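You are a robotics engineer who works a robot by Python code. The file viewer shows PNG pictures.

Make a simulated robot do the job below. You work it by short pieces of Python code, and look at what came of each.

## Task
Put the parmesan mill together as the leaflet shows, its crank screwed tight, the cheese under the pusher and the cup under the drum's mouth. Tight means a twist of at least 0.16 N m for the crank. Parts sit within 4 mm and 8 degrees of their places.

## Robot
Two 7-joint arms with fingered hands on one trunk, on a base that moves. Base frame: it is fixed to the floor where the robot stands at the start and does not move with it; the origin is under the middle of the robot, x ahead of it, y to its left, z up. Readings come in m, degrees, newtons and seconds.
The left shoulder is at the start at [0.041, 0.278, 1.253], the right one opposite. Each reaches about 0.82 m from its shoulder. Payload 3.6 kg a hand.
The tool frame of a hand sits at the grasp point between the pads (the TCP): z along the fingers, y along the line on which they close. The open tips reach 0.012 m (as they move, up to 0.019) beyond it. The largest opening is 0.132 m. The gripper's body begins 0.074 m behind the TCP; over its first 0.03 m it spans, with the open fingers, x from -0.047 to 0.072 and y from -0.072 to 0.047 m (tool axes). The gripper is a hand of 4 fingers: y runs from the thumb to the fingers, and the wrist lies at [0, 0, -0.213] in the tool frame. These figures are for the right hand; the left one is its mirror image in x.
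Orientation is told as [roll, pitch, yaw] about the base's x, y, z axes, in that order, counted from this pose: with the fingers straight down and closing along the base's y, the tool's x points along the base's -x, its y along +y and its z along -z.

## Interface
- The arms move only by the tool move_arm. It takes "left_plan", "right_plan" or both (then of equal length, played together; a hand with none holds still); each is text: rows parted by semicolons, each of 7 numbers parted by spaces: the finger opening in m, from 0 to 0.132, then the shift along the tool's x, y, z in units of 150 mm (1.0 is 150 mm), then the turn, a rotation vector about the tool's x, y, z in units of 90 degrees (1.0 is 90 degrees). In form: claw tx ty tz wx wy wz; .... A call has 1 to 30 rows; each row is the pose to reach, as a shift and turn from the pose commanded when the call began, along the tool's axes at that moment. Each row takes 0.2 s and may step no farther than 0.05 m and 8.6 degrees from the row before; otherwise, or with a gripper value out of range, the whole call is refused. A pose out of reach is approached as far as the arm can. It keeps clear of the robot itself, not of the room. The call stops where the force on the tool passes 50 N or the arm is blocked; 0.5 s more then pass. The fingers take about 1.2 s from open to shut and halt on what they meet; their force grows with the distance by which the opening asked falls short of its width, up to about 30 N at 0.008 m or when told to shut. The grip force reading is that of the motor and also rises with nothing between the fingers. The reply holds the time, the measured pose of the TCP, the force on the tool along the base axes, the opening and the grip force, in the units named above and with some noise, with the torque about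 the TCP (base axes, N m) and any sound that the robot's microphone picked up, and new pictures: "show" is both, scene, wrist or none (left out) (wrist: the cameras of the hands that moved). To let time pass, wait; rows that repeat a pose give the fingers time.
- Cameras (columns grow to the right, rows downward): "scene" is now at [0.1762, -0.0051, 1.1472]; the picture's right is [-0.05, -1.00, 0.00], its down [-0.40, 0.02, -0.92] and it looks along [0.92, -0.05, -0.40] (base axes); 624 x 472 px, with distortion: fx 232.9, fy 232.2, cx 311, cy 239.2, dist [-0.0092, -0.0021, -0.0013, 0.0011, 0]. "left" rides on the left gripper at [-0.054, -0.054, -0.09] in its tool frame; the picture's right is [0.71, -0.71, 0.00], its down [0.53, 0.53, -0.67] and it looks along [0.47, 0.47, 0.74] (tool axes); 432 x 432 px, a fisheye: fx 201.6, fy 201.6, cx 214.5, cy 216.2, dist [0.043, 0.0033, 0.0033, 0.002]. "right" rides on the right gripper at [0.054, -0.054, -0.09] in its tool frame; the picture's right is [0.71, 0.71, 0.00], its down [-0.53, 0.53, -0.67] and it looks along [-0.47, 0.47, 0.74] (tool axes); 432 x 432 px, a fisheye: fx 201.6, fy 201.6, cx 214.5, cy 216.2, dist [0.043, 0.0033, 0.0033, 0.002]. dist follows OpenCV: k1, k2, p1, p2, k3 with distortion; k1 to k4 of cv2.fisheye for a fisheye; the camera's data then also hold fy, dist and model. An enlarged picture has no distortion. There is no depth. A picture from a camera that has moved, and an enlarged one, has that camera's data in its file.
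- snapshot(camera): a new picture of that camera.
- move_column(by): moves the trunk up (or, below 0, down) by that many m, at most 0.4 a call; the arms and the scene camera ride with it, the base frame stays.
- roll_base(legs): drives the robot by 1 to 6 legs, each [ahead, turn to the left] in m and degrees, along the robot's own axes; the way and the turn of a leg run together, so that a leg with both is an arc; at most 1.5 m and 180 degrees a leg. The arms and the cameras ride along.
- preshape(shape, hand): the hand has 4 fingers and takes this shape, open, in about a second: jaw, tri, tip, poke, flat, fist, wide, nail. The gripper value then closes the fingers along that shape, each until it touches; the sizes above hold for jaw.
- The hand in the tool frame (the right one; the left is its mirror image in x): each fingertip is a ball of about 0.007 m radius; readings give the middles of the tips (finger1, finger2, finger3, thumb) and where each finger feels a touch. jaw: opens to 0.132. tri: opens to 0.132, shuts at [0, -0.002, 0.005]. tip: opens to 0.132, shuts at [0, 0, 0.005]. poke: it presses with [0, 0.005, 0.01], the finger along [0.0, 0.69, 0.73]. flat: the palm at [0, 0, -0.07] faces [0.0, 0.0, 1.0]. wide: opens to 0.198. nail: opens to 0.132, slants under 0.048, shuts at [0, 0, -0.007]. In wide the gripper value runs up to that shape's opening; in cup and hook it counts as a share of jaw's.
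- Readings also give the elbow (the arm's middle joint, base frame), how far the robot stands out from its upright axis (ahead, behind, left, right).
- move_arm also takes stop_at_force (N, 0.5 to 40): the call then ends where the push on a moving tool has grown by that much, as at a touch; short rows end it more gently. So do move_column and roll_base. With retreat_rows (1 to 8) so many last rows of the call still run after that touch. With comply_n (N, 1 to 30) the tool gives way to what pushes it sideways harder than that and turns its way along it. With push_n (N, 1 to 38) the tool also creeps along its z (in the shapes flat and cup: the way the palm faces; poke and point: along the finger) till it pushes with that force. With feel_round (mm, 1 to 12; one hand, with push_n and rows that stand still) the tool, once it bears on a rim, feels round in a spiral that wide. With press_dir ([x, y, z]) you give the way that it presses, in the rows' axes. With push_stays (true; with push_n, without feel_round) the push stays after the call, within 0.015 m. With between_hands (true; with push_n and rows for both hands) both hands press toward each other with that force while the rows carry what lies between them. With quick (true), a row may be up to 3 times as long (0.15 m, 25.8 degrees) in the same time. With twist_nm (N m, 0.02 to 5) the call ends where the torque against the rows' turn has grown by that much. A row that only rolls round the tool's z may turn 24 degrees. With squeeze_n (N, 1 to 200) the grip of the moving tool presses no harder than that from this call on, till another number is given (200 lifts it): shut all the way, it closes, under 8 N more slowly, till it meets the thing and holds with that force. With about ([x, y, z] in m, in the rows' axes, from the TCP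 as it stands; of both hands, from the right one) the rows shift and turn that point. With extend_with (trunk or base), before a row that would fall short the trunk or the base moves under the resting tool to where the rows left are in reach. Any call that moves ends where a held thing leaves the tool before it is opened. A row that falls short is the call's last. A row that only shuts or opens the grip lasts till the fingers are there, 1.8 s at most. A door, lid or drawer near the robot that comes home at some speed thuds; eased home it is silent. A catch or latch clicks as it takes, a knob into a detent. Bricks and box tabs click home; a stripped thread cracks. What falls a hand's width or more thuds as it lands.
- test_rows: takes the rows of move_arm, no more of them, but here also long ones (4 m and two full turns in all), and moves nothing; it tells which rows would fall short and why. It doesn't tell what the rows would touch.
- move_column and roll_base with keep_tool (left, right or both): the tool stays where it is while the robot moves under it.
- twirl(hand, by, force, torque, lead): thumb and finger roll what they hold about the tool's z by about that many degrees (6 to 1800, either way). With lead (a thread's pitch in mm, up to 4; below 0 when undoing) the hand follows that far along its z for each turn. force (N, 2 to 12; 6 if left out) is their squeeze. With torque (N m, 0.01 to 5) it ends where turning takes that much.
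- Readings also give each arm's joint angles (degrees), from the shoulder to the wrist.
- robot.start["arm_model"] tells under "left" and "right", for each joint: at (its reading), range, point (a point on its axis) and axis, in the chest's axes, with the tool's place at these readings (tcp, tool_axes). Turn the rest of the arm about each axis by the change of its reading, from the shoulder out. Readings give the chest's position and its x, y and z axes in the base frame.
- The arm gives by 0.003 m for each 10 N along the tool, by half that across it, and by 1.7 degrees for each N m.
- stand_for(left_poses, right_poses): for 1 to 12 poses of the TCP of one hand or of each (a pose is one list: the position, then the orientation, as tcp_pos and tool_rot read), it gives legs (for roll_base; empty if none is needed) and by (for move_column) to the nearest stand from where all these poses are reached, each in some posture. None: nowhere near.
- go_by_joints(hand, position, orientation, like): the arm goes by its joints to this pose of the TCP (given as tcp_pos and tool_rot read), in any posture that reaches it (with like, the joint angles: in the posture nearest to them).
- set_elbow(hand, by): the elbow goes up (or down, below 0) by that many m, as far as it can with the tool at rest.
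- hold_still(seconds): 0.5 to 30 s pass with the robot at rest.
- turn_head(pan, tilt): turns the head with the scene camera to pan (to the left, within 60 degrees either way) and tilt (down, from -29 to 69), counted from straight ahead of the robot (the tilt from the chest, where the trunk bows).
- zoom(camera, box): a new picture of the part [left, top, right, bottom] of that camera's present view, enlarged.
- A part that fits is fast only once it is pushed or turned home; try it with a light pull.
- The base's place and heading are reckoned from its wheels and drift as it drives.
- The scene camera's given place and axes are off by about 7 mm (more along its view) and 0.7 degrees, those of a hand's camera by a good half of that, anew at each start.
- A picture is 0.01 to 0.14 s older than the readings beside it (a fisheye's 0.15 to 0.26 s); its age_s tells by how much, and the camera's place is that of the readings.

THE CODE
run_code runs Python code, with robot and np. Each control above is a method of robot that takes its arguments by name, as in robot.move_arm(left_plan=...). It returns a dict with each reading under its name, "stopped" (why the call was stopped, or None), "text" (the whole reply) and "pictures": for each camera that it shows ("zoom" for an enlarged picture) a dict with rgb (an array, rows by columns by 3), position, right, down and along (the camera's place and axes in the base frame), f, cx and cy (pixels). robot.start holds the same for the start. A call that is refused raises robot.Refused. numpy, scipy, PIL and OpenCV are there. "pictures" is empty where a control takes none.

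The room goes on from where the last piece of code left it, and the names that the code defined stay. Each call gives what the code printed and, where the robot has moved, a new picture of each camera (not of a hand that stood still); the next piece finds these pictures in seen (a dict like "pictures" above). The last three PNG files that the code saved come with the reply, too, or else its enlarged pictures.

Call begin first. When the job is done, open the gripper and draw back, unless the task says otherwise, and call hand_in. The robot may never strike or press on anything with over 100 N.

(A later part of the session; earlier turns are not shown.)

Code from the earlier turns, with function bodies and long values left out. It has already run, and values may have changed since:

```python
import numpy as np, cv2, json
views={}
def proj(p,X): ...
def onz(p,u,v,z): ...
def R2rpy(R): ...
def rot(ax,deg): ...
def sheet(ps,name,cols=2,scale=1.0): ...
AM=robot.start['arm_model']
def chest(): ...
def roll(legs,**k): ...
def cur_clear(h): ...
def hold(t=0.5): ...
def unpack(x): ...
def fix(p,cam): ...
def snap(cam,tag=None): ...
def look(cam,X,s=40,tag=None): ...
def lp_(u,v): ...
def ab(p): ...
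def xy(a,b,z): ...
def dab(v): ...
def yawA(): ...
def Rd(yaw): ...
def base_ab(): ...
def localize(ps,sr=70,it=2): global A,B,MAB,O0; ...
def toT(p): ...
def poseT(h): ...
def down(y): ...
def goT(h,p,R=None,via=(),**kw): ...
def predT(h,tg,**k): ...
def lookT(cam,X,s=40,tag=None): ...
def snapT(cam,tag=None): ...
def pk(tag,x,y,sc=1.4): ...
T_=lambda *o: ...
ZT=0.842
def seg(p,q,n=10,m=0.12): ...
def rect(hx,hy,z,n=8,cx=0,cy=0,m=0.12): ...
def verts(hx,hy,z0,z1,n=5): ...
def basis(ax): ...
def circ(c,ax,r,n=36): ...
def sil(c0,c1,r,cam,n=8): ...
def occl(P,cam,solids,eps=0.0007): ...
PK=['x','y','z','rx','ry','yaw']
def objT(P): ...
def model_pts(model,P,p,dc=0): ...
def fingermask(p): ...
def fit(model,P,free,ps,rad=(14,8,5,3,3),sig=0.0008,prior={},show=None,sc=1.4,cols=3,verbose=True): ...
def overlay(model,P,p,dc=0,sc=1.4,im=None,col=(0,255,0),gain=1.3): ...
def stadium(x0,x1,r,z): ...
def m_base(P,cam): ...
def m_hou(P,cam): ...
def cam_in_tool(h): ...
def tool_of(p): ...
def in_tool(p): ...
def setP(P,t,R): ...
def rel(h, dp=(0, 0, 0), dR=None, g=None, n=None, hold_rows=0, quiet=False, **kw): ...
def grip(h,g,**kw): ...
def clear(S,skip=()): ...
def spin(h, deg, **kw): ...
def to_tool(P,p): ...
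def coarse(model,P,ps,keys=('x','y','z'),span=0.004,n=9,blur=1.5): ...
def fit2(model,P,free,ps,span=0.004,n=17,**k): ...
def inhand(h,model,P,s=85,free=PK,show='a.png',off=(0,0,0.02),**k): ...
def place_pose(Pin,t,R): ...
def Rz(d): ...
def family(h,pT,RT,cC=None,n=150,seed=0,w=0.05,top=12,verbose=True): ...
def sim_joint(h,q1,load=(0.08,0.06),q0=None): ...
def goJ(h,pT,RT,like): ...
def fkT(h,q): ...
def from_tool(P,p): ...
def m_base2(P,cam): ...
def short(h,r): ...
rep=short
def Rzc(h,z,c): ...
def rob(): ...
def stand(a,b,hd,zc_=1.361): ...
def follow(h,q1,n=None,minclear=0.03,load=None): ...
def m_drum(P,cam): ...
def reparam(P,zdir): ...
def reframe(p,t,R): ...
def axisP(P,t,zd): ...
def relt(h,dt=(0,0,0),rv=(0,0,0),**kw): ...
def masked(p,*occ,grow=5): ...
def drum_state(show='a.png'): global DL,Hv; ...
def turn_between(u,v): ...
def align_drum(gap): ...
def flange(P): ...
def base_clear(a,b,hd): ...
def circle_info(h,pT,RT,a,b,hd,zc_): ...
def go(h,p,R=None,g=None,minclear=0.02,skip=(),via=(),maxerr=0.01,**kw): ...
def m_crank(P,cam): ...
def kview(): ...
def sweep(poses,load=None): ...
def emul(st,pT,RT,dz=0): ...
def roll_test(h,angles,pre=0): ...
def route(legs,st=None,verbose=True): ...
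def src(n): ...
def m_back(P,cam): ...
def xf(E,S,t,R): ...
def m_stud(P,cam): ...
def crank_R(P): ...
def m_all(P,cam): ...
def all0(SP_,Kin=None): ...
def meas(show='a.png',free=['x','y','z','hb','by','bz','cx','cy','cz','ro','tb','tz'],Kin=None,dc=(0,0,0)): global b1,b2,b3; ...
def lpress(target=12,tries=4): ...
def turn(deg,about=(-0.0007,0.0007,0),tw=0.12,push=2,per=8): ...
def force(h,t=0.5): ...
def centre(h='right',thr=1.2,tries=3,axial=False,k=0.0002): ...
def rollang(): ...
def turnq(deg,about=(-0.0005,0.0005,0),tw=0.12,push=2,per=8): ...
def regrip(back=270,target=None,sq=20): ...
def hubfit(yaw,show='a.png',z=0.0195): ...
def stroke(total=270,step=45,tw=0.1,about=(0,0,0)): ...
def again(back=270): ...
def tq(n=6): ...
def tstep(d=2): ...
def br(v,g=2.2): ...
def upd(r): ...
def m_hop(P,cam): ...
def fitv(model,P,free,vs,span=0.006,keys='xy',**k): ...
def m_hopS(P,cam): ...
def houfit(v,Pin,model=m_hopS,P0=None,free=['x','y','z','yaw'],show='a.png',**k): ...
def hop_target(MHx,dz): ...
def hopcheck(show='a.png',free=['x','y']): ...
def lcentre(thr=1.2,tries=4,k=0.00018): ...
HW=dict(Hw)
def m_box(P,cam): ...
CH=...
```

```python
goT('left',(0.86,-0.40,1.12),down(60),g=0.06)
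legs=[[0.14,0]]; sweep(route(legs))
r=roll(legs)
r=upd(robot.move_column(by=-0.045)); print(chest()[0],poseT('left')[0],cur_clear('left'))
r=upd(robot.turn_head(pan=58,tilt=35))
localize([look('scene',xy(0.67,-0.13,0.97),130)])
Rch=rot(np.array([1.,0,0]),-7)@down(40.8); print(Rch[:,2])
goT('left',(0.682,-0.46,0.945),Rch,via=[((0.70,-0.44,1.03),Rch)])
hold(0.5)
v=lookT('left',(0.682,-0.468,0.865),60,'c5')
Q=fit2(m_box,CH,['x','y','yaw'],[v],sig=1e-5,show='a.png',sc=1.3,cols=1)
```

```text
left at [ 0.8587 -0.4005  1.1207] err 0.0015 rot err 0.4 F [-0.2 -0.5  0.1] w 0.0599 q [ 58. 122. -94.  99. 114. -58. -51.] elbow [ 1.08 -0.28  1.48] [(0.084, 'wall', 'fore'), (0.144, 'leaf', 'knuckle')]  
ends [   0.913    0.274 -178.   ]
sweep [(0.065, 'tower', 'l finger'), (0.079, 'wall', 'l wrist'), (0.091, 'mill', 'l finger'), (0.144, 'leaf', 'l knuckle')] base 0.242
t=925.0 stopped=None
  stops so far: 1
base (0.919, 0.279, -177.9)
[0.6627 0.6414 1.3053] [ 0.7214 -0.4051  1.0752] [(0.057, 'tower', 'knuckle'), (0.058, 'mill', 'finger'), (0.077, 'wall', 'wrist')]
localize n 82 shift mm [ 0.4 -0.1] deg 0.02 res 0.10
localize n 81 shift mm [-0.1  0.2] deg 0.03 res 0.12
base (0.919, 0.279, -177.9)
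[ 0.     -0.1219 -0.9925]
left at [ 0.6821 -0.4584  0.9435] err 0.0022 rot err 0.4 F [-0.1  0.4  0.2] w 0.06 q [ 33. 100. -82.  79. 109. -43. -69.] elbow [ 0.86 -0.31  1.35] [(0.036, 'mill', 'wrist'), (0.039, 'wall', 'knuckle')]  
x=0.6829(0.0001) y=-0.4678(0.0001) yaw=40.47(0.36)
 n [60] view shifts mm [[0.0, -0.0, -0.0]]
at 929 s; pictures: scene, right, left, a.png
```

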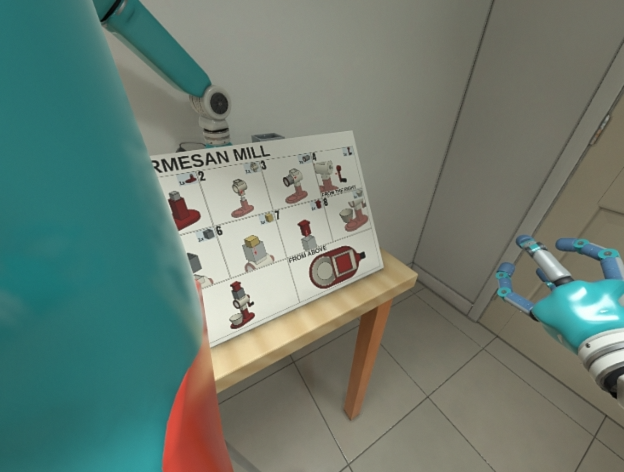

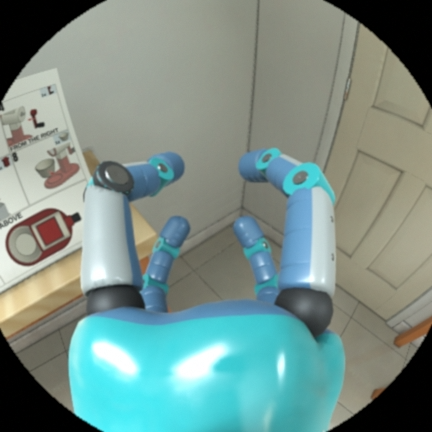

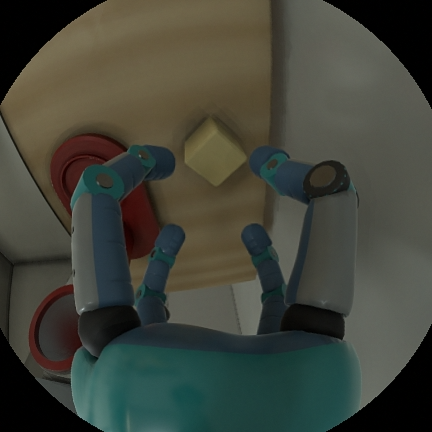

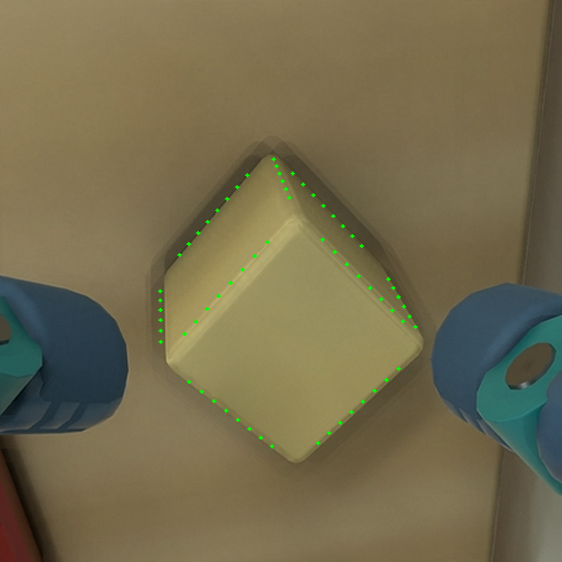

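```python
Q=fit2(m_box,dict(CH,H=0.042),['x','y','yaw','H'],[v],sig=1e-5,show=None)
goT('left',(Q['x'],Q['y']+0.003,0.905),Rch,minclear=0.015)
hold(0.5)
v=lookT('left',(0.682,-0.468,0.865),70,'c6')
Q=fit2(m_box,Q,['x','y','yaw','H','wx','wy'],[v],sig=1e-5,show='a.png',sc=1.5,cols=1)
print(poseT('left')[0])
```

```text
x=0.6828(0.0001) y=-0.4681(0.0001) yaw=40.71(0.30) H=0.0439(0.0003)
 n [57] view shifts mm [[-0.0, -0.0, 0.0]]
left at [ 0.6841 -0.4658  0.9053] err 0.0016 rot err 0.3 F [-0.3 -0.4  0.7] w 0.06 q [ 30.  94. -82.  72. 110. -40. -71.] elbow [ 0.85 -0.32  1.32] [(0.031, 'wall', 'knuckle'), (0.043, 'mill', 'wrist')]  
x=0.6834(0.0003) y=-0.4684(0.0001) yaw=40.59(0.34) H=0.0452(0.0004) wx=0.0372(0.0003) wy=0.0373(0.0003)
 n [64] view shifts mm [[-0.0, -0.0, 0.0]]
[ 0.684  -0.4653  0.9055]
at 930 s; pictures: scene, left, a.png
```

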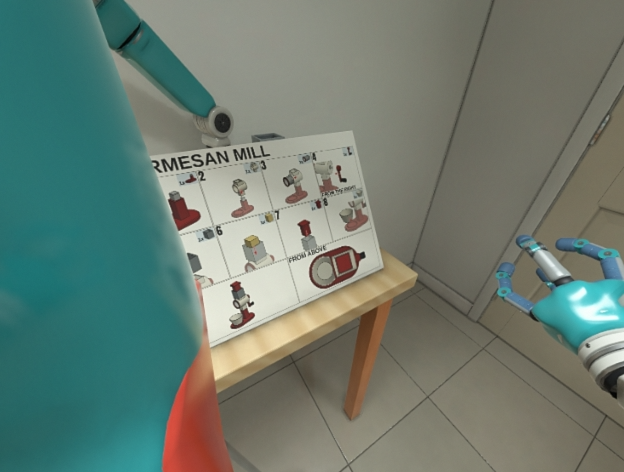

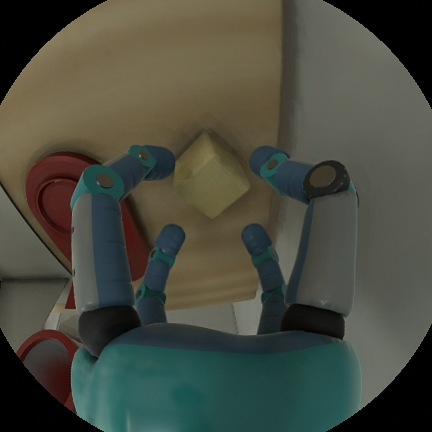

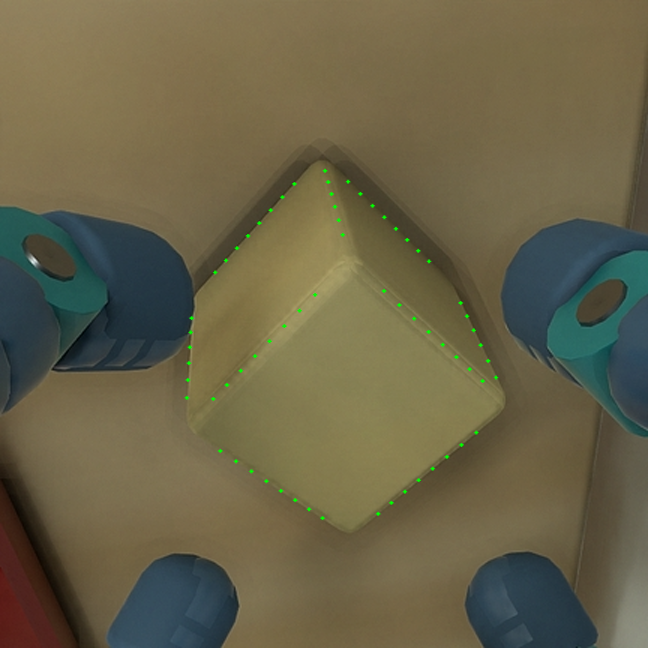

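```python
CH.update(H=0.0445,wx=0.0376,wy=0.0376,x=Q['x'],y=Q['y'],yaw=40.6)
p=poseT('left')[0]
r=rel('left',np.array([0.6832,-0.4678,0.8835])-p,n=6,stop_at_force=3)
assert not r['stopped']
r=grip('left',0.02,squeeze_n=10); print(r['left_fingertips'],r.get('left_touch'))
hold(0.5)
v0=lookT('left',(0.682,-0.468,0.865),80,'c7'); C0=to_tool(CH,v0)
r=rel('left',(0,0.003,0.025),n=5); r=hold(0.8); rep('left',r); print(r.get('left_touch'))
v=lookT('left',poseT('left')[0]+[0,0,-0.01],80,'c8')
CI=fit2(m_box,C0,PK,[in_tool(v)],sig=1e-5,show='a.png',sc=1.6,cols=1,span=0.002,n=9)
print({k:round(C0[k],4) for k in PK})
```

```text
left [ 0.6823 -0.4678  0.8841] rpy [-5.3  4.5 40.9] F [ 0.2 -0.3  0.2] T [-0.03  0.    0.02] w 0.06 gf 0.1  
left [ 0.6822 -0.4675  0.884 ] rpy [-5.3  4.5 40.9] F [0.2 0.  0. ] T [-0.02 -0.02 -0.03] w 0.0355 gf 6.6  
[[-0.023, -0.0002, 0.0051], [0.0006, 0.0232, 0.0055], [0.0232, 0.0009, 0.0046], [-0.0004, -0.0229, 0.0048]] [[-0.0189, 0.0003, 0.0041], [0.0001, 0.0189, 0.0048], [0.0194, 0.0003, 0.0038], [0.0002, -0.0198, 0.004]]
left [ 0.6819 -0.4657  0.9089] rpy [-5.3  4.5 40.9] F [ 0.3  0.5 -0.5] T [0.01 0.   0.  ] w 0.0358 gf 10.2  
left [ 0.682  -0.4658  0.909 ] rpy [-5.3  4.5 40.9] F [ 0.   0.2 -0.5] T [-0.   -0.03  0.02] w 0.0358 gf 10.2  
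[[-0.0192, 0.0005, 0.0046], [-0.0003, 0.0189, 0.0049], [0.018, -0.0001, 0.0043], [-0.0001, -0.0193, 0.0041]]
x=-0.0019(0.0003) y=0.0028(0.0002) z=0.0417(0.0005) rx=-175.78(0.30) ry=3.05(0.31) yaw=-179.27(0.49)
 n [43] view shifts mm [[-0.0, 0.0, 0.0]]
{'x': -0.0028, 'y': 0.0027, 'z': 0.0411, 'rx': -174.6185, 'ry': 4.3331, 'yaw': -179.3831}
at 936 s; pictures: scene, left, a.png
```

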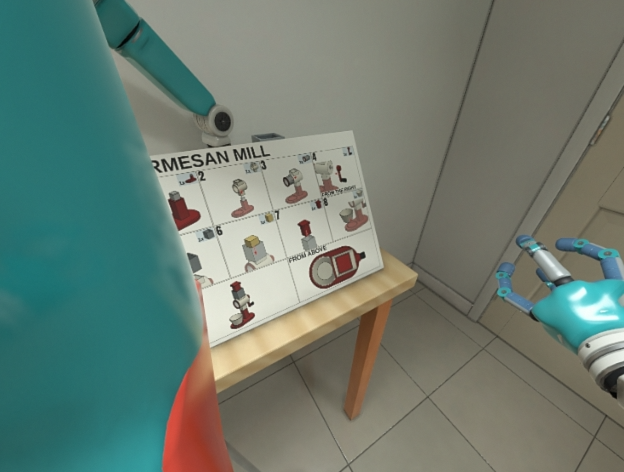

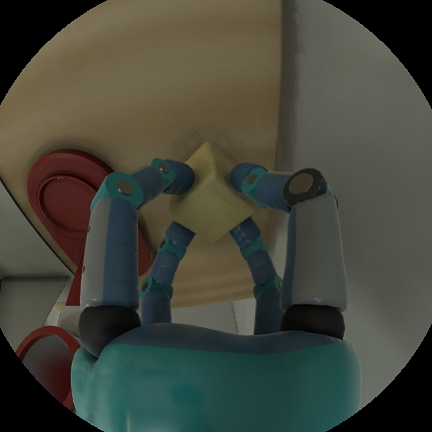

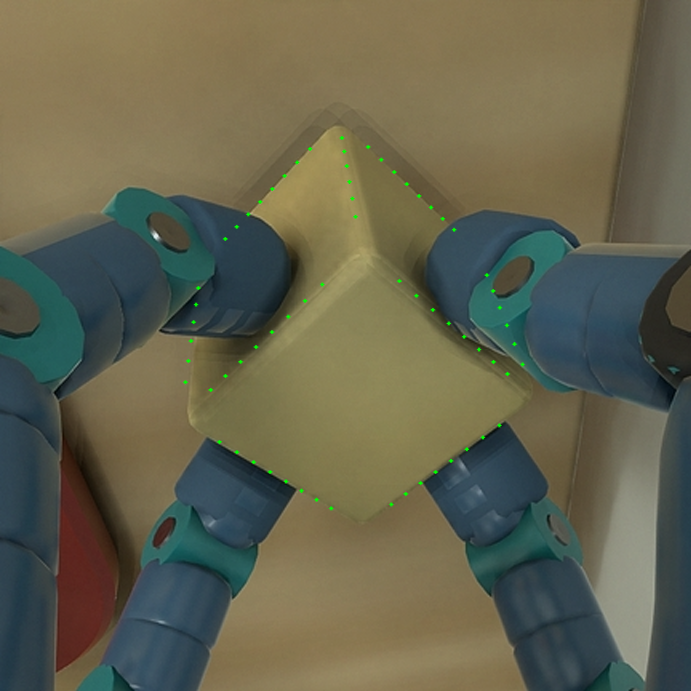

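```python
CI.update(rx=-175.4,ry=3.5,x=-0.0022,y=0.0028)
def ch_target(x,y,zb): return place_pose(CI,[x,y,zb],Rz(90.36))
p,R=ch_target(0.592,-0.3385,1.115); print(p,R2rpy(R))
goT('left',(0.70,-0.43,1.15),R,via=[((0.69,-0.455,0.97),Rch)],step=0.03)
goT('left',p+[-0.012,-0.012,0.0],R,step=0.025)
hold(0.5)
v=lookT('left',(0.595,-0.335,1.09),75,'c9')
def chcheck(v,show='a.png',free=['x','y','z','yaw']):
    Cw=fit2(m_box,from_tool(CI,v),['x','y','yaw'],[v],sig=1e-5,show=None,span=0.001,n=5)
    Q=fit2(m_hop,HW,free,[masked(v,(m_box,Cw),grow=9)],sig=1e-5,show=None,span=0.004)
    im=overlay(m_hop,Q,v,0,1.7,gain=1.6); im=overlay(m_box,Cw,v,0,1.7,im=im,col=(255,255,0)); sheet([im],show,1)
    d=objT(Q)[0]+[0,0,Q['H']]-objT(Cw)[0]; print('hopper top - cheese bottom mm',(d*1e3).round(1),'dyaw %.1f'%(Q['yaw']+90-Cw['yaw']),'tilt',round(Cw['rx'],1),round(Cw['ry'],1)); return d,Q
d,Qh=chcheck(v)
```

```text
[ 0.5915 -0.3381  1.1568] [-4.5637  3.5473 90.8107]
left at [ 0.6992 -0.4292  1.1482] err 0.0021 rot err 0.2 F [-0.1  0.  -0.6] w 0.0358 q [ 39. 122. -66.  91. 115. -72. -20.] elbow [ 0.93 -0.29  1.45] [(0.06, 'wall', 'knuckle'), (0.091, 'tower', 'finger')]  
left at [ 0.5786 -0.3498  1.1561] err 0.0012 rot err 0.1 F [-0.2 -0.4 -0.9] w 0.0358 q [ 48. 102. -51.  89. 100. -90.   1.] elbow [ 0.85 -0.31  1.38] [(0.053, 'tower', 'finger'), (0.112, 'mill', 'finger')]  
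x=0.5801(0.0002) y=-0.3491(0.0002) yaw=90.07(0.46)
 n [31] view shifts mm [[0.0, -0.0, 0.0]]
x=0.5925(0.0001) y=-0.3388(0.0001) z=1.0304(0.0004) yaw=0.30(0.20)
 n [100] view shifts mm [[0.0, -0.0, -0.0]]
hopper top - cheese bottom mm [ 12.4  10.2 -26.7] dyaw 0.2 tilt -0.1 0.0
at 942 s; pictures: scene, left, a.png
```

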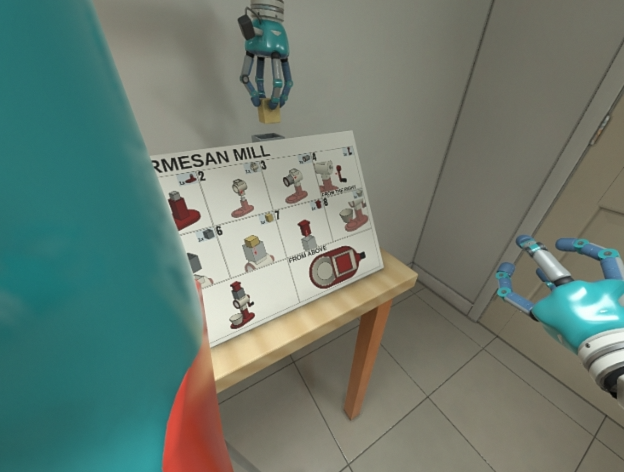

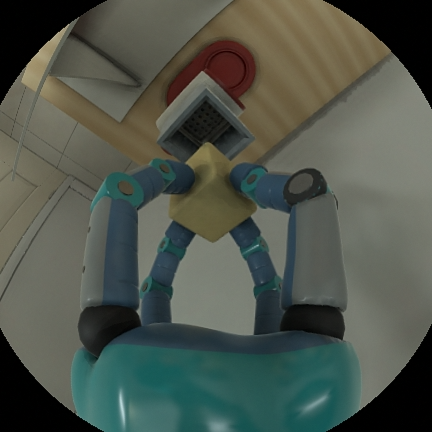

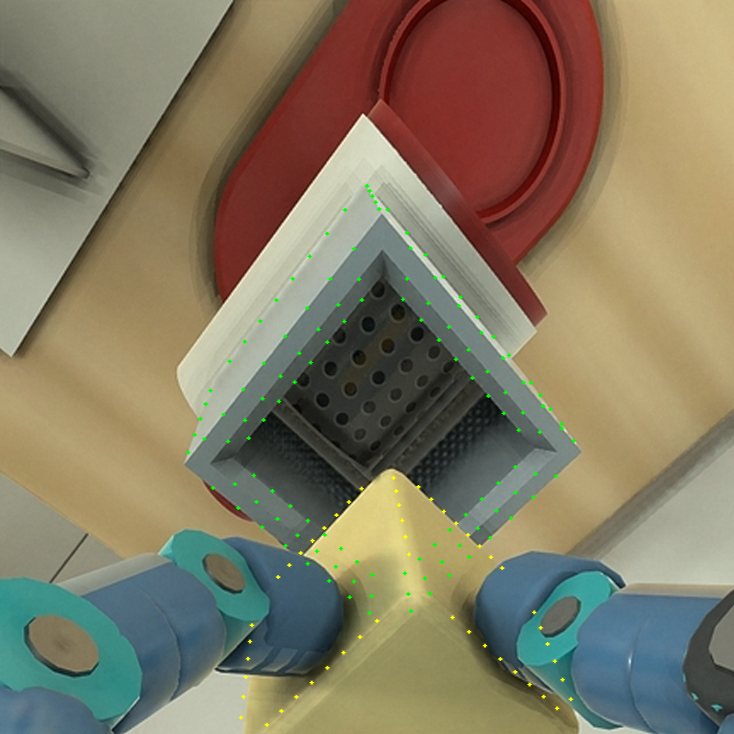

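```python
r=rel('left',(0.0126,0.0106,0),n=3); r=rel('left',(0,0,-0.021),n=4); hold(0.5)
v=lookT('left',(0.595,-0.335,1.10),80,'c10')
d,Qh=chcheck(v)
s=lookT('scene',(0.592,-0.338,1.11),22,'c11'); sheet([s],'b.png',1)
```

```text
left [ 0.5921 -0.3395  1.1566] rpy [-4.5  3.5 90.8] F [-0.4  0.2 -1.3] T [-0.01 -0.    0.01] w 0.0355 gf 9.7  
left [ 0.5924 -0.3396  1.1365] rpy [-4.5  3.5 90.8] F [-0.7 -0.7 -0.6] T [-0.01  0.02  0.01] w 0.0355 gf 9.7  
x=0.5938(0.0002) y=-0.3413(0.0002) yaw=89.93(0.49)
 n [43] view shifts mm [[0.0, 0.0, -0.0]]
x=0.5928(0.0002) y=-0.3410(0.0004) z=1.0286(0.0017) yaw=0.40(0.23)
 n [66] view shifts mm [[-0.0, -0.0, -0.0]]
hopper top - cheese bottom mm [-1.   0.3 -8.1] dyaw 0.5 tilt -0.0 0.1
at 945 s; pictures: scene, left, a.png, b.png
```

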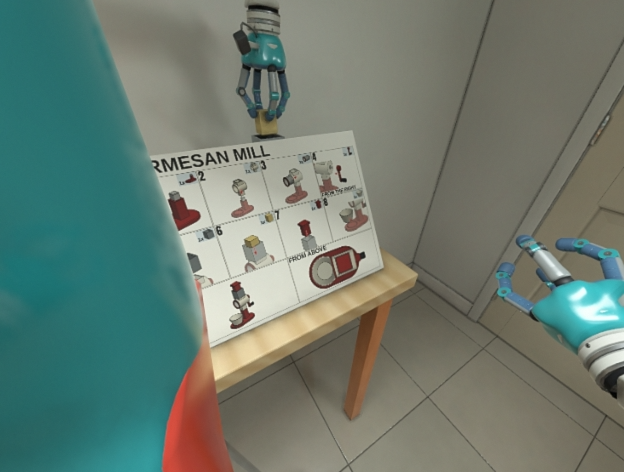

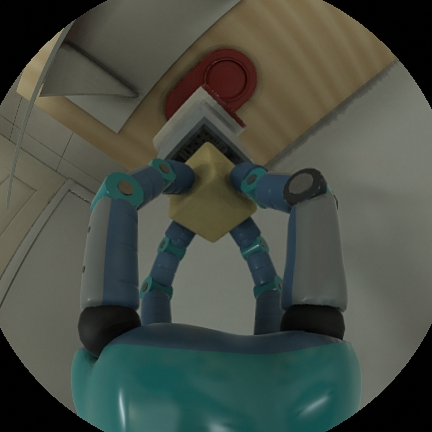

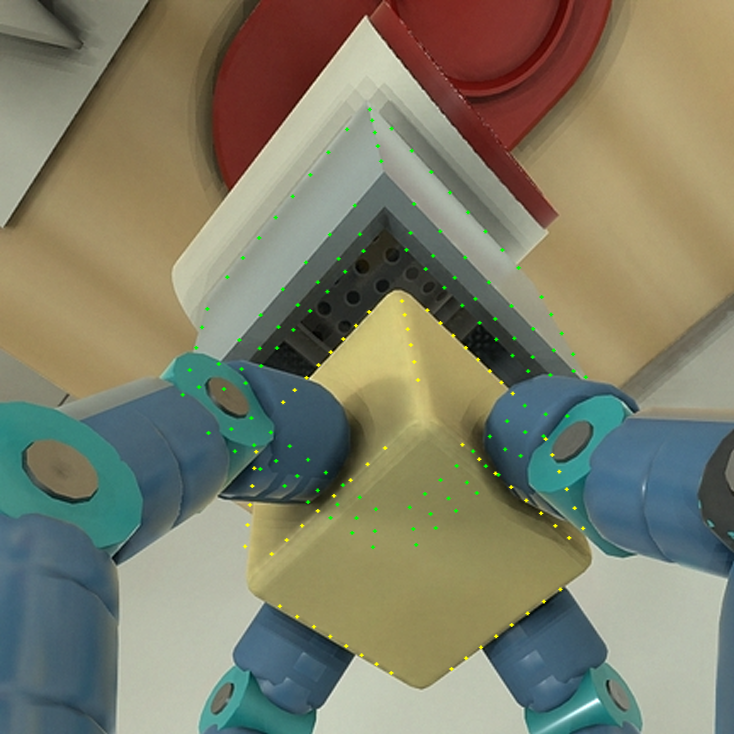

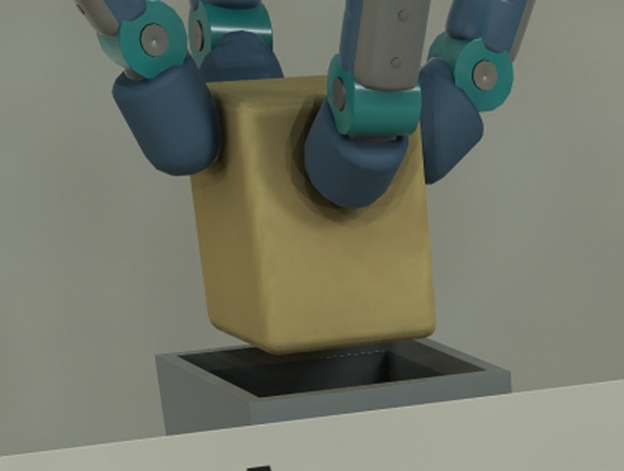

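```python
z0=poseT('left')[0][2]
r=rel('left',(-0.0007,0.0004,-0.004),n=2)
r=rel('left',(0,0,-0.034),n=20,stop_at_force=2)
print('down mm',round((z0-poseT('left')[0][2])*1e3,1),r.get('left_touch'))
hold(0.5)
v=lookT('left',(0.595,-0.335,1.09),80,'c10'); s=lookT('scene',(0.592,-0.338,1.10),22,'c11'); sheet([v,s],'a.png',2)
```

```text
left [ 0.5913 -0.3394  1.1325] rpy [-4.5  3.5 90.8] F [-0.2  0.7 -0.9] T [ 0.    0.01 -0.02] w 0.0355 gf 10.3  
left [ 0.5911 -0.3392  1.1015] rpy [-4.5  3.5 90.8] F [ 1.6  0.8 -0.3] T [0.   0.   0.01] w 0.0355 gf 10.6 stopped in row 20 (left hand): the force on the tool changed by as much as was asked; the  
down mm 35.2 [[-0.0187, 0.0001, 0.0051], [-0.0007, 0.0198, 0.0061], [0.0184, 0.0001, 0.0037], [-0.0007, -0.0184, 0.0044]]
at 951 s; pictures: scene, left, a.png
```

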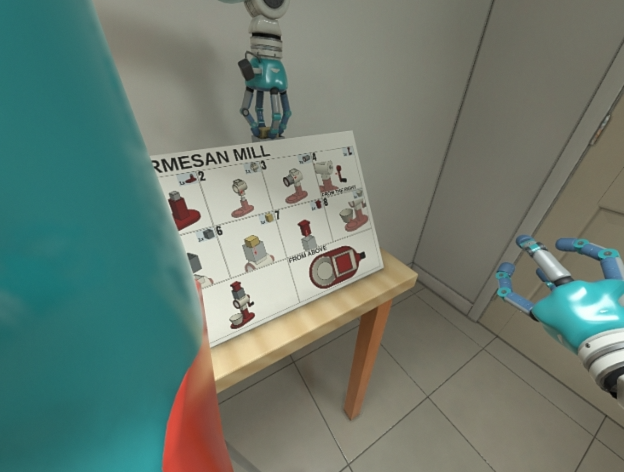

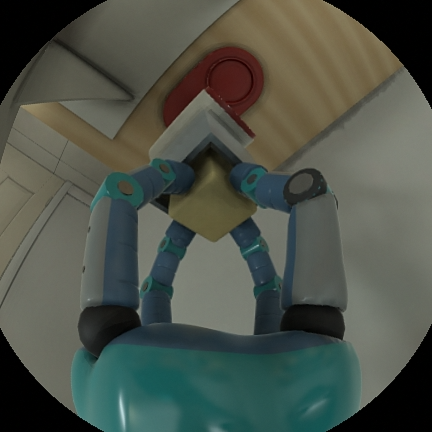

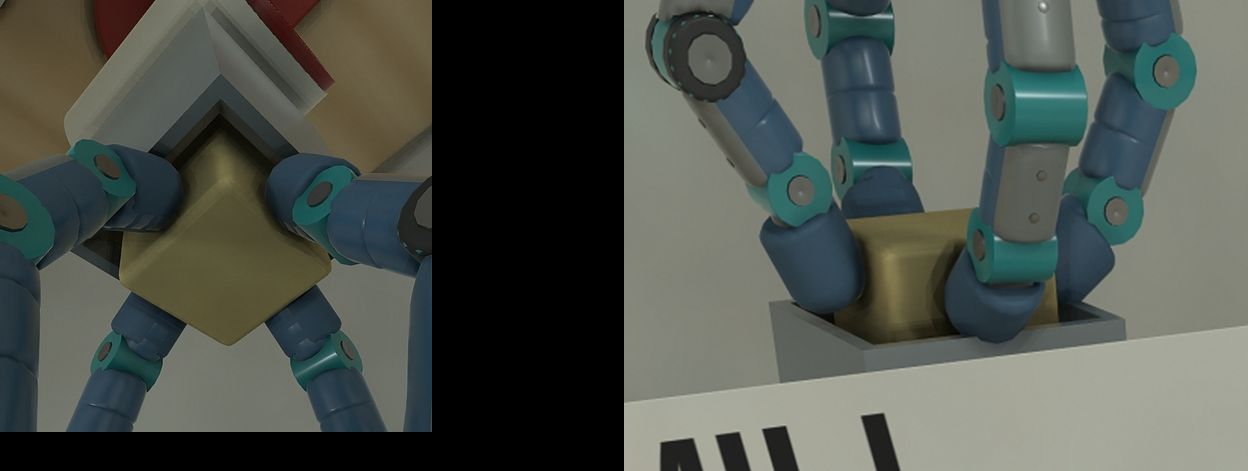

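```python
r=rel('left',(0.0004,0,0.002),n=2)
r=grip('left',0.044)
r=hold(1.0); rep('left',r)
r=rel('left',(0,0,0.03),n=4,g=0.06)
goT('left',(0.56,-0.37,1.16),down(90),g=0.09)
hold(0.5)
v=lookT('left',(0.592,-0.338,1.07),60,'c12'); sheet([br(v,1.6)],'a.png',1,1.7)
```

```text
left [ 0.5916 -0.3398  1.1026] rpy [-4.5  3.5 90.8] F [ 0.5  0.1 -1.1] T [ 0.02 -0.01 -0.01] w 0.0355 gf 10.1  
left [ 0.5916 -0.3398  1.1031] rpy [-4.5  3.5 90.8] F [ 0.1 -0.  -0.3] T [-0.01 -0.02  0.01] w 0.0417 gf 0.0  
left [ 0.5916 -0.3398  1.1031] rpy [-4.5  3.5 90.9] F [0.2 0.  0.4] T [-0.    0.01  0.03] w 0.042 gf 0.0  
left [ 0.5928 -0.3404  1.132 ] rpy [-4.5  3.5 90.9] F [ 0.9  0.5 -0.2] T [-0.02 -0.06 -0.01] w 0.0606 gf 0.1  
left at [ 0.5597 -0.3679  1.1605] err 0.0022 rot err 0.6 F [-0.5 -0.4 -0.2] w 0.0889 q [ 47. 100. -49.  81. 102. -89.  -6.] elbow [ 0.84 -0.31  1.38] [(0.059, 'tower', 'finger'), (0.108, 'leaf', 'finger')]
at 956 s; pictures: scene, left, a.png
```

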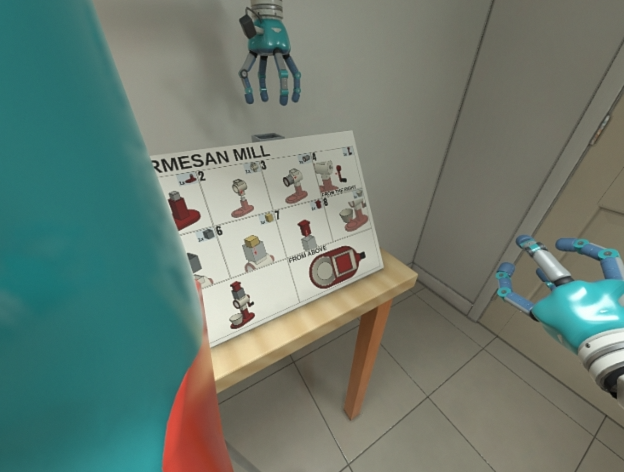

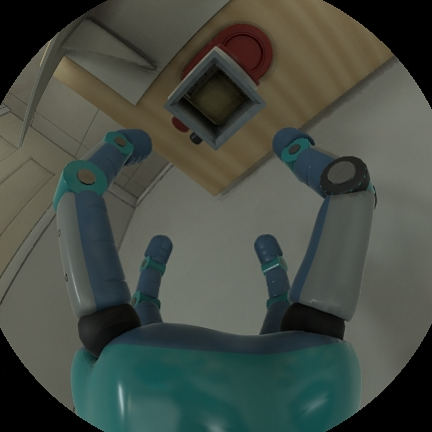

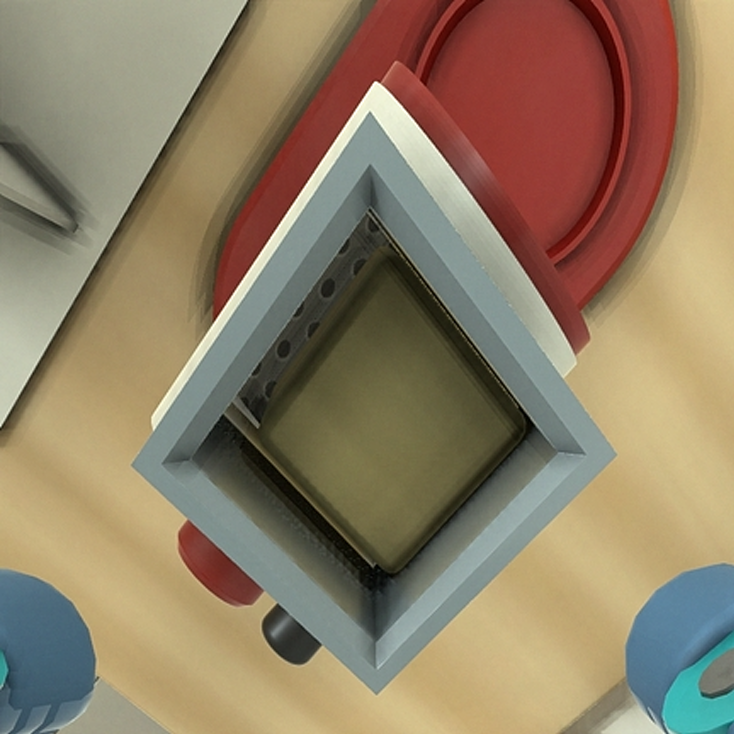

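```python
Qh=fit2(m_hop,HW,['x','y','z','yaw'],[v],sig=1e-5,show=None)
def m_top(P,cam):
    a=P['wx']/2-P['c']; return rect(a,a,0,8,m=0.2),[]
vv=dict(v); vv['rgb']=br(v,2.5)
CT_=dict(x=Qh['x'],y=Qh['y']-0.003,z=1.0625,yaw=0.,rx=0.,ry=0.,wx=0.0376,c=0.0006)
CT_=fit2(m_top,CT_,['x','y','z','yaw'],[vv],sig=1e-5,show='a.png',sc=1.7,cols=1)
hold(0.5)
```

```text
x=0.5926(0.0001) y=-0.3385(0.0001) z=1.0306(0.0003) yaw=0.24(0.20)
 n [91] view shifts mm [[0.0, -0.0, -0.0]]
x=0.5933(0.0002) y=-0.3427(0.0002) z=1.0603(0.0010) yaw=0.21(0.80)
 n [32] view shifts mm [[-0.0, -0.0, -0.0]]
at 957 s; pictures: scene, a.png
```

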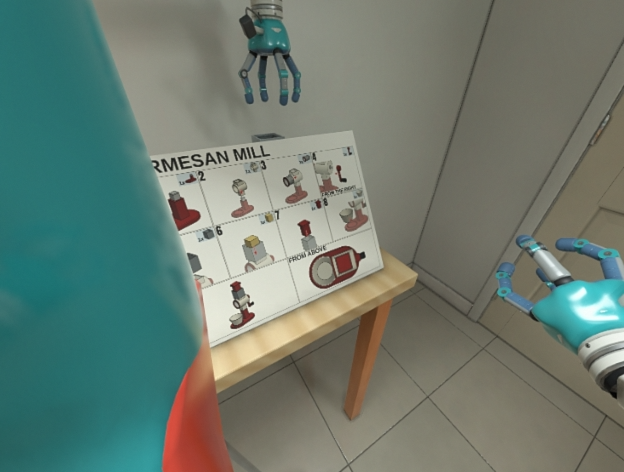

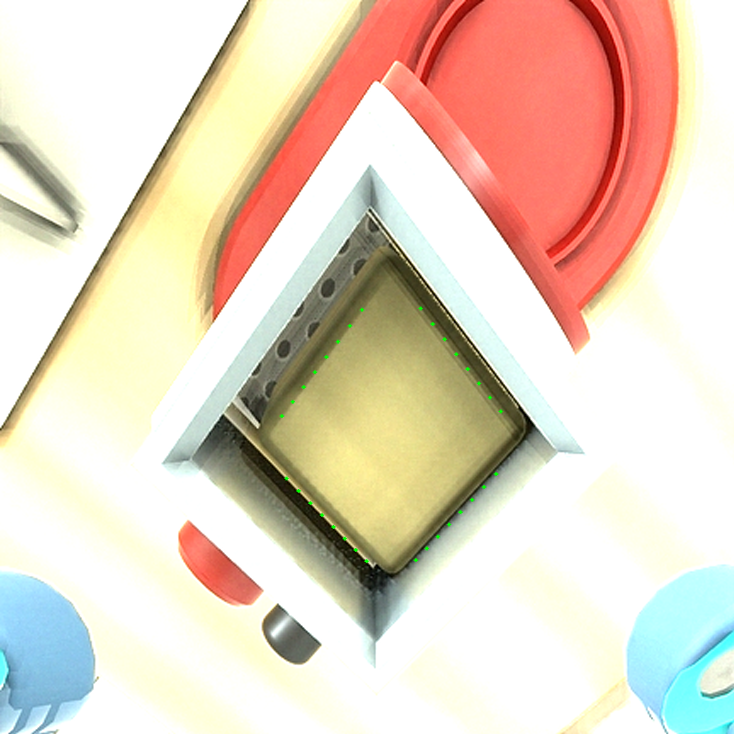

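```python
goT('left',(0.538,-0.392,1.125),down(90),g=0.05,minclear=0.012)
hold(0.5)
v=lookT('left',(0.592,-0.338,1.075),70,'c13'); print(v['position'])
Qh=fit2(m_hop,HW,['x','y','z','yaw'],[v],sig=1e-5,show=None)
def ortho(v,c,z,half=0.035,res=0.0001,g=2.5):
    n=int(2*half/res); u=(np.arange(n)-n/2+0.5)*res
    X=np.stack([c[0]+u[None,:]+0*u[:,None],c[1]-u[:,None]+0*u[None,:],np.full((n,n),z)],-1)
    uv=proj(v,X.reshape(-1,3)).reshape(n,n,2).astype(np.float32)
    im=cv2.remap(np.asarray(v['rgb']).astype(np.uint8),uv[...,0],uv[...,1],cv2.INTER_CUBIC).astype(float)
    im=np.clip(255*(im/255*g)**0.8,0,255).astype(np.uint8).copy()
    return im
im=ortho(v,(Qh['x'],Qh['y']),1.0615)
for d in (-0.022,0.022):
    k=int(350+d/0.0001); cv2.line(im,(k,0),(k,699),(0,255,0),1); cv2.line(im,(0,k),(699,k),(0,255,0),1)
sheet([im],'a.png',1)
```

```text
left at [ 0.5362 -0.3916  1.1232] err 0.0026 rot err 0.4 F [ 0.  -0.2 -0.3] w 0.0596 q [ 47.  93. -50.  71.  99. -87. -11.] elbow [ 0.82 -0.31  1.35] [(0.03, 'tower', 'finger'), (0.082, 'mill', 'finger')]  
[ 0.5893 -0.3394  1.2102]
x=0.5953(0.0001) y=-0.3385(0.0001) z=1.0312(0.0002) yaw=0.21(0.20)
 n [89] view shifts mm [[0.0, 0.0, -0.0]]
at 958 s; pictures: scene, left, a.png
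```

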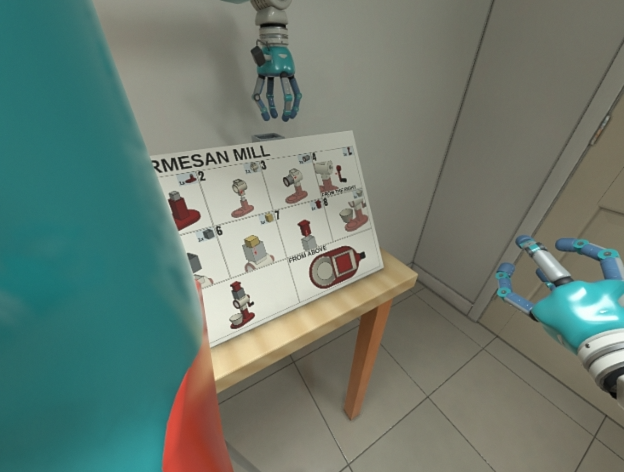

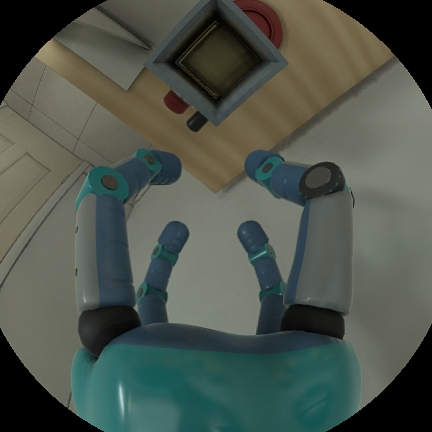

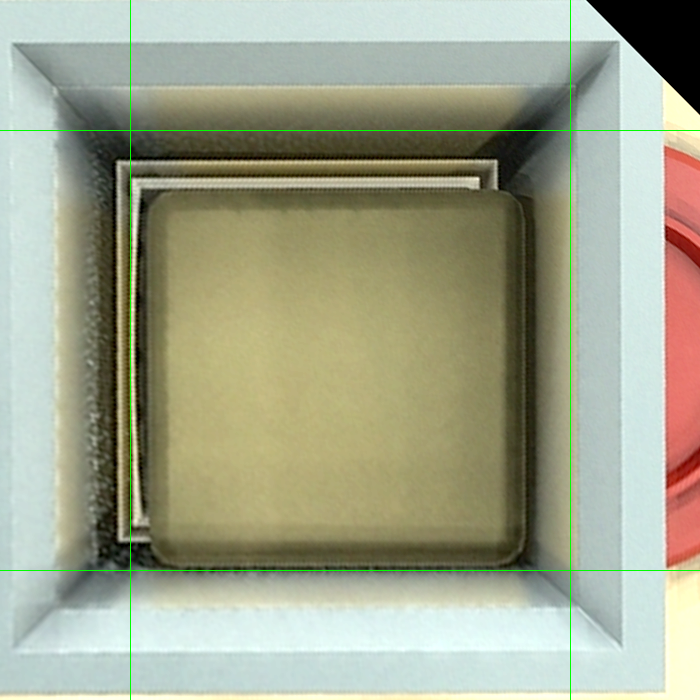

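```python
goT('left',(0.56,-0.38,1.16),down(90),g=0.07,minclear=0.012)
goT('left',(0.72,-0.36,1.15),down(60))
for st in [(1.10,0.285,182,1.36),(1.16,0.287,182,1.36)]:
  for y in (-9,81):
    print(st,y); family('left',(0.970,-0.186,0.915),down(y),cC=stand(*st),w=0.066,top=4,n=80)
print(AM['left']['range'])
```

```text
left at [ 0.5611 -0.381   1.1612] err 0.0020 rot err 0.3 F [ 0.1 -0.3 -0.2] w 0.069 q [ 46. 100. -48.  78. 103. -89.  -9.] elbow [ 0.84 -0.31  1.37] [(0.06, 'tower', 'finger'), (0.101, 'wall', 'fore')]  
left at [ 0.7181 -0.3582  1.1496] err 0.0027 rot err 0.3 F [-0.4 -0.1  0.1] w 0.0692 q [ 38. 133. -68. 109. 122. -62. -48.] elbow [ 0.97 -0.26  1.49] [(0.076, 'tower', 'finger'), (0.108, 'leaf', 'finger')]  
(1.1, 0.285, 182, 1.36) -9
margin 20 [-38.  54.   1. 124.  46. -77. -85.] elbow [ 1.242 -0.233  1.214] [(-0.005, 'pusher', 'finger'), (0.016, 'box', 'knuckle')]
margin 20 [ -37.   65.   -6.  124. -132.   68.  104.] elbow [ 1.218 -0.266  1.254] [(-0.005, 'pusher', 'finger'), (0.016, 'box', 'knuckle')]
margin 19 [-36.  36.  11. 125.  39. -89. -99.] elbow [ 1.258 -0.169  1.154] [(-0.005, 'pusher', 'finger'), (0.016, 'box', 'knuckle')]
margin 19 [-34.  76. -17. 125.  50. -58. -67.] elbow [ 1.181 -0.292  1.295] [(-0.005, 'pusher', 'finger'), (0.016, 'box', 'knuckle')]
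(1.1, 0.285, 182, 1.36) 81
margin 20 [-37.  44.   6. 124.  42. -84.  -2.] elbow [ 1.254 -0.2    1.181] [(-0.005, 'pusher', 'finger'), (0.016, 'box', 'knuckle')]
margin 19 [-30.  82. -24. 125.  50. -53.  28.] elbow [ 1.158 -0.301  1.315] [(-0.005, 'pusher', 'finger'), (0.016, 'box', 'knuckle')]
margin 19 [-33.  26.  17. 125.  33. -96. -18.] elbow [ 1.252 -0.123  1.121] [(-0.005, 'pusher', 'finger'), (0.016, 'box', 'knuckle')]
margin 18 [ -2.  94. -61. 126.  45. -41.  44.] elbow [ 1.091 -0.311  1.359] [(-0.005, 'pusher', 'finger'), (0.016, 'box', 'knuckle')]
(1.16, 0.287, 182, 1.36) -9
margin 25 [-25.  51.  -1. 119.  46. -84. -85.] elbow [ 1.251 -0.232  1.179] [(-0.005, 'pusher', 'finger'), (0.016, 'box', 'knuckle')]
margin 25 [-23.  64. -11. 119.  52. -73. -76.] elbow [ 1.228 -0.27   1.228] [(-0.005, 'pusher', 'finger'), (0.016, 'box', 'knuckle')]
margin 25 [ -21.   71.  -18.  119. -126.   67.  109.] elbow [ 1.211 -0.285  1.254] [(-0.005, 'pusher', 'finger'), (0.016, 'box', 'knuckle')]
margin 25 [-18.  76. -24. 119.  55. -63. -68.] elbow [ 1.195 -0.294  1.274] [(-0.005, 'pusher', 'finger'), (0.016, 'box', 'knuckle')]
(1.16, 0.287, 182, 1.36) 81
margin 25 [-25.  45.   3. 119.  43. -88.   0.] elbow [ 1.257 -0.211  1.158] [(-0.005, 'pusher', 'finger'), (0.016, 'box', 'knuckle')]
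margin 25 [-17.  77. -25. 119.  55. -62.  23.] elbow [ 1.192 -0.295  1.277] [(-0.005, 'pusher', 'finger'), (0.016, 'box', 'knuckle')]
margin 24 [  3.  88. -54. 120.  57. -49.  34.] elbow [ 1.137 -0.308  1.331] [(-0.005, 'pusher', 'finger'), (0.016, 'box', 'knuckle')]
margin 23 [ 39.  92. -98. 121.  52. -37.  46.] elbow [ 1.082 -0.303  1.367] [(-0.005, 'pusher', 'finger'), (0.016, 'box', 'knuckle')]
[[-66.0, 170.0], [-23.0, 147.0], [-147.0, 147.0], [2.0, 144.0], [-164.0, 164.0], [-115.0, 115.0], [-172.0, 172.0]]
at 960 s; pictures: scene, left
```

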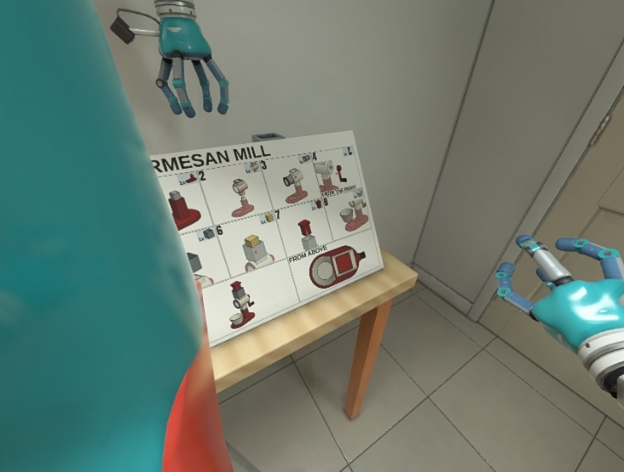

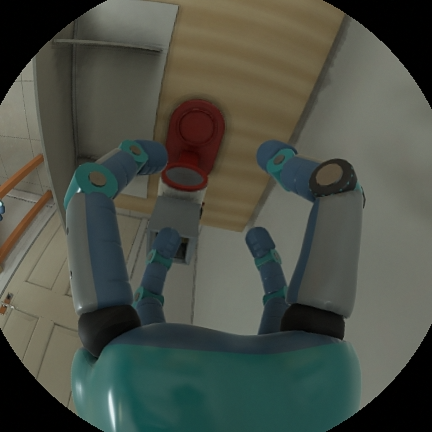

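```python
legs=[[-0.23,0]]; sweep(route(legs))
r=roll(legs)
r=upd(robot.move_column(by=0.055)); print(chest()[0],poseT('left')[0],cur_clear('left'))
r=upd(robot.turn_head(pan=45,tilt=30))
localize([look('scene',xy(0.67,-0.13,0.97),90)])
goT('left',(0.975,-0.21,1.03),down(-9),via=[((0.97,-0.32,1.08),down(25))],g=0.07)
hold(0.5)
p1=lookT('left',(0.97,-0.186,0.89),55,'p1'); p2=lookT('scene',(0.97,-0.186,0.89),35,'p2')
sheet([p1,p2],'a.png',2,1.4)
```

```text
ends [   1.149    0.286 -177.9  ]
sweep [(0.076, 'tower', 'l finger'), (0.104, 'leaf', 'l finger'), (0.116, 'mill', 'l finger'), (0.123, 'wall', 'l fore')] base 0.22
t=962.5 stopped=None
  stops so far: 1
base (1.149, 0.283, -178.1)
[0.8692 0.7441 1.3596] [ 0.9492 -0.3515  1.2037] [(0.131, 'wall', 'wrist'), (0.146, 'leaf', 'finger'), (0.267, 'box', 'finger')]
localize n 90 shift mm [ 1.4 -0.2] deg -0.02 res 0.10
localize n 90 shift mm [-0.  -0.1] deg 0.02 res 0.10
base (1.148, 0.284, -178.1)
left at [ 0.9745 -0.2097  1.0294] err 0.0008 rot err 0.3 F [ 0.6  0.1 -0.8] w 0.0692 q [ 30. 115. -79. 135.  73. -40. -63.] elbow [ 1.14 -0.3   1.47] [(0.039, 'leaf', 'knuckle'), (0.063, 'box', 'finger')]
at 968 s; pictures: scene, right, left, a.png
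```

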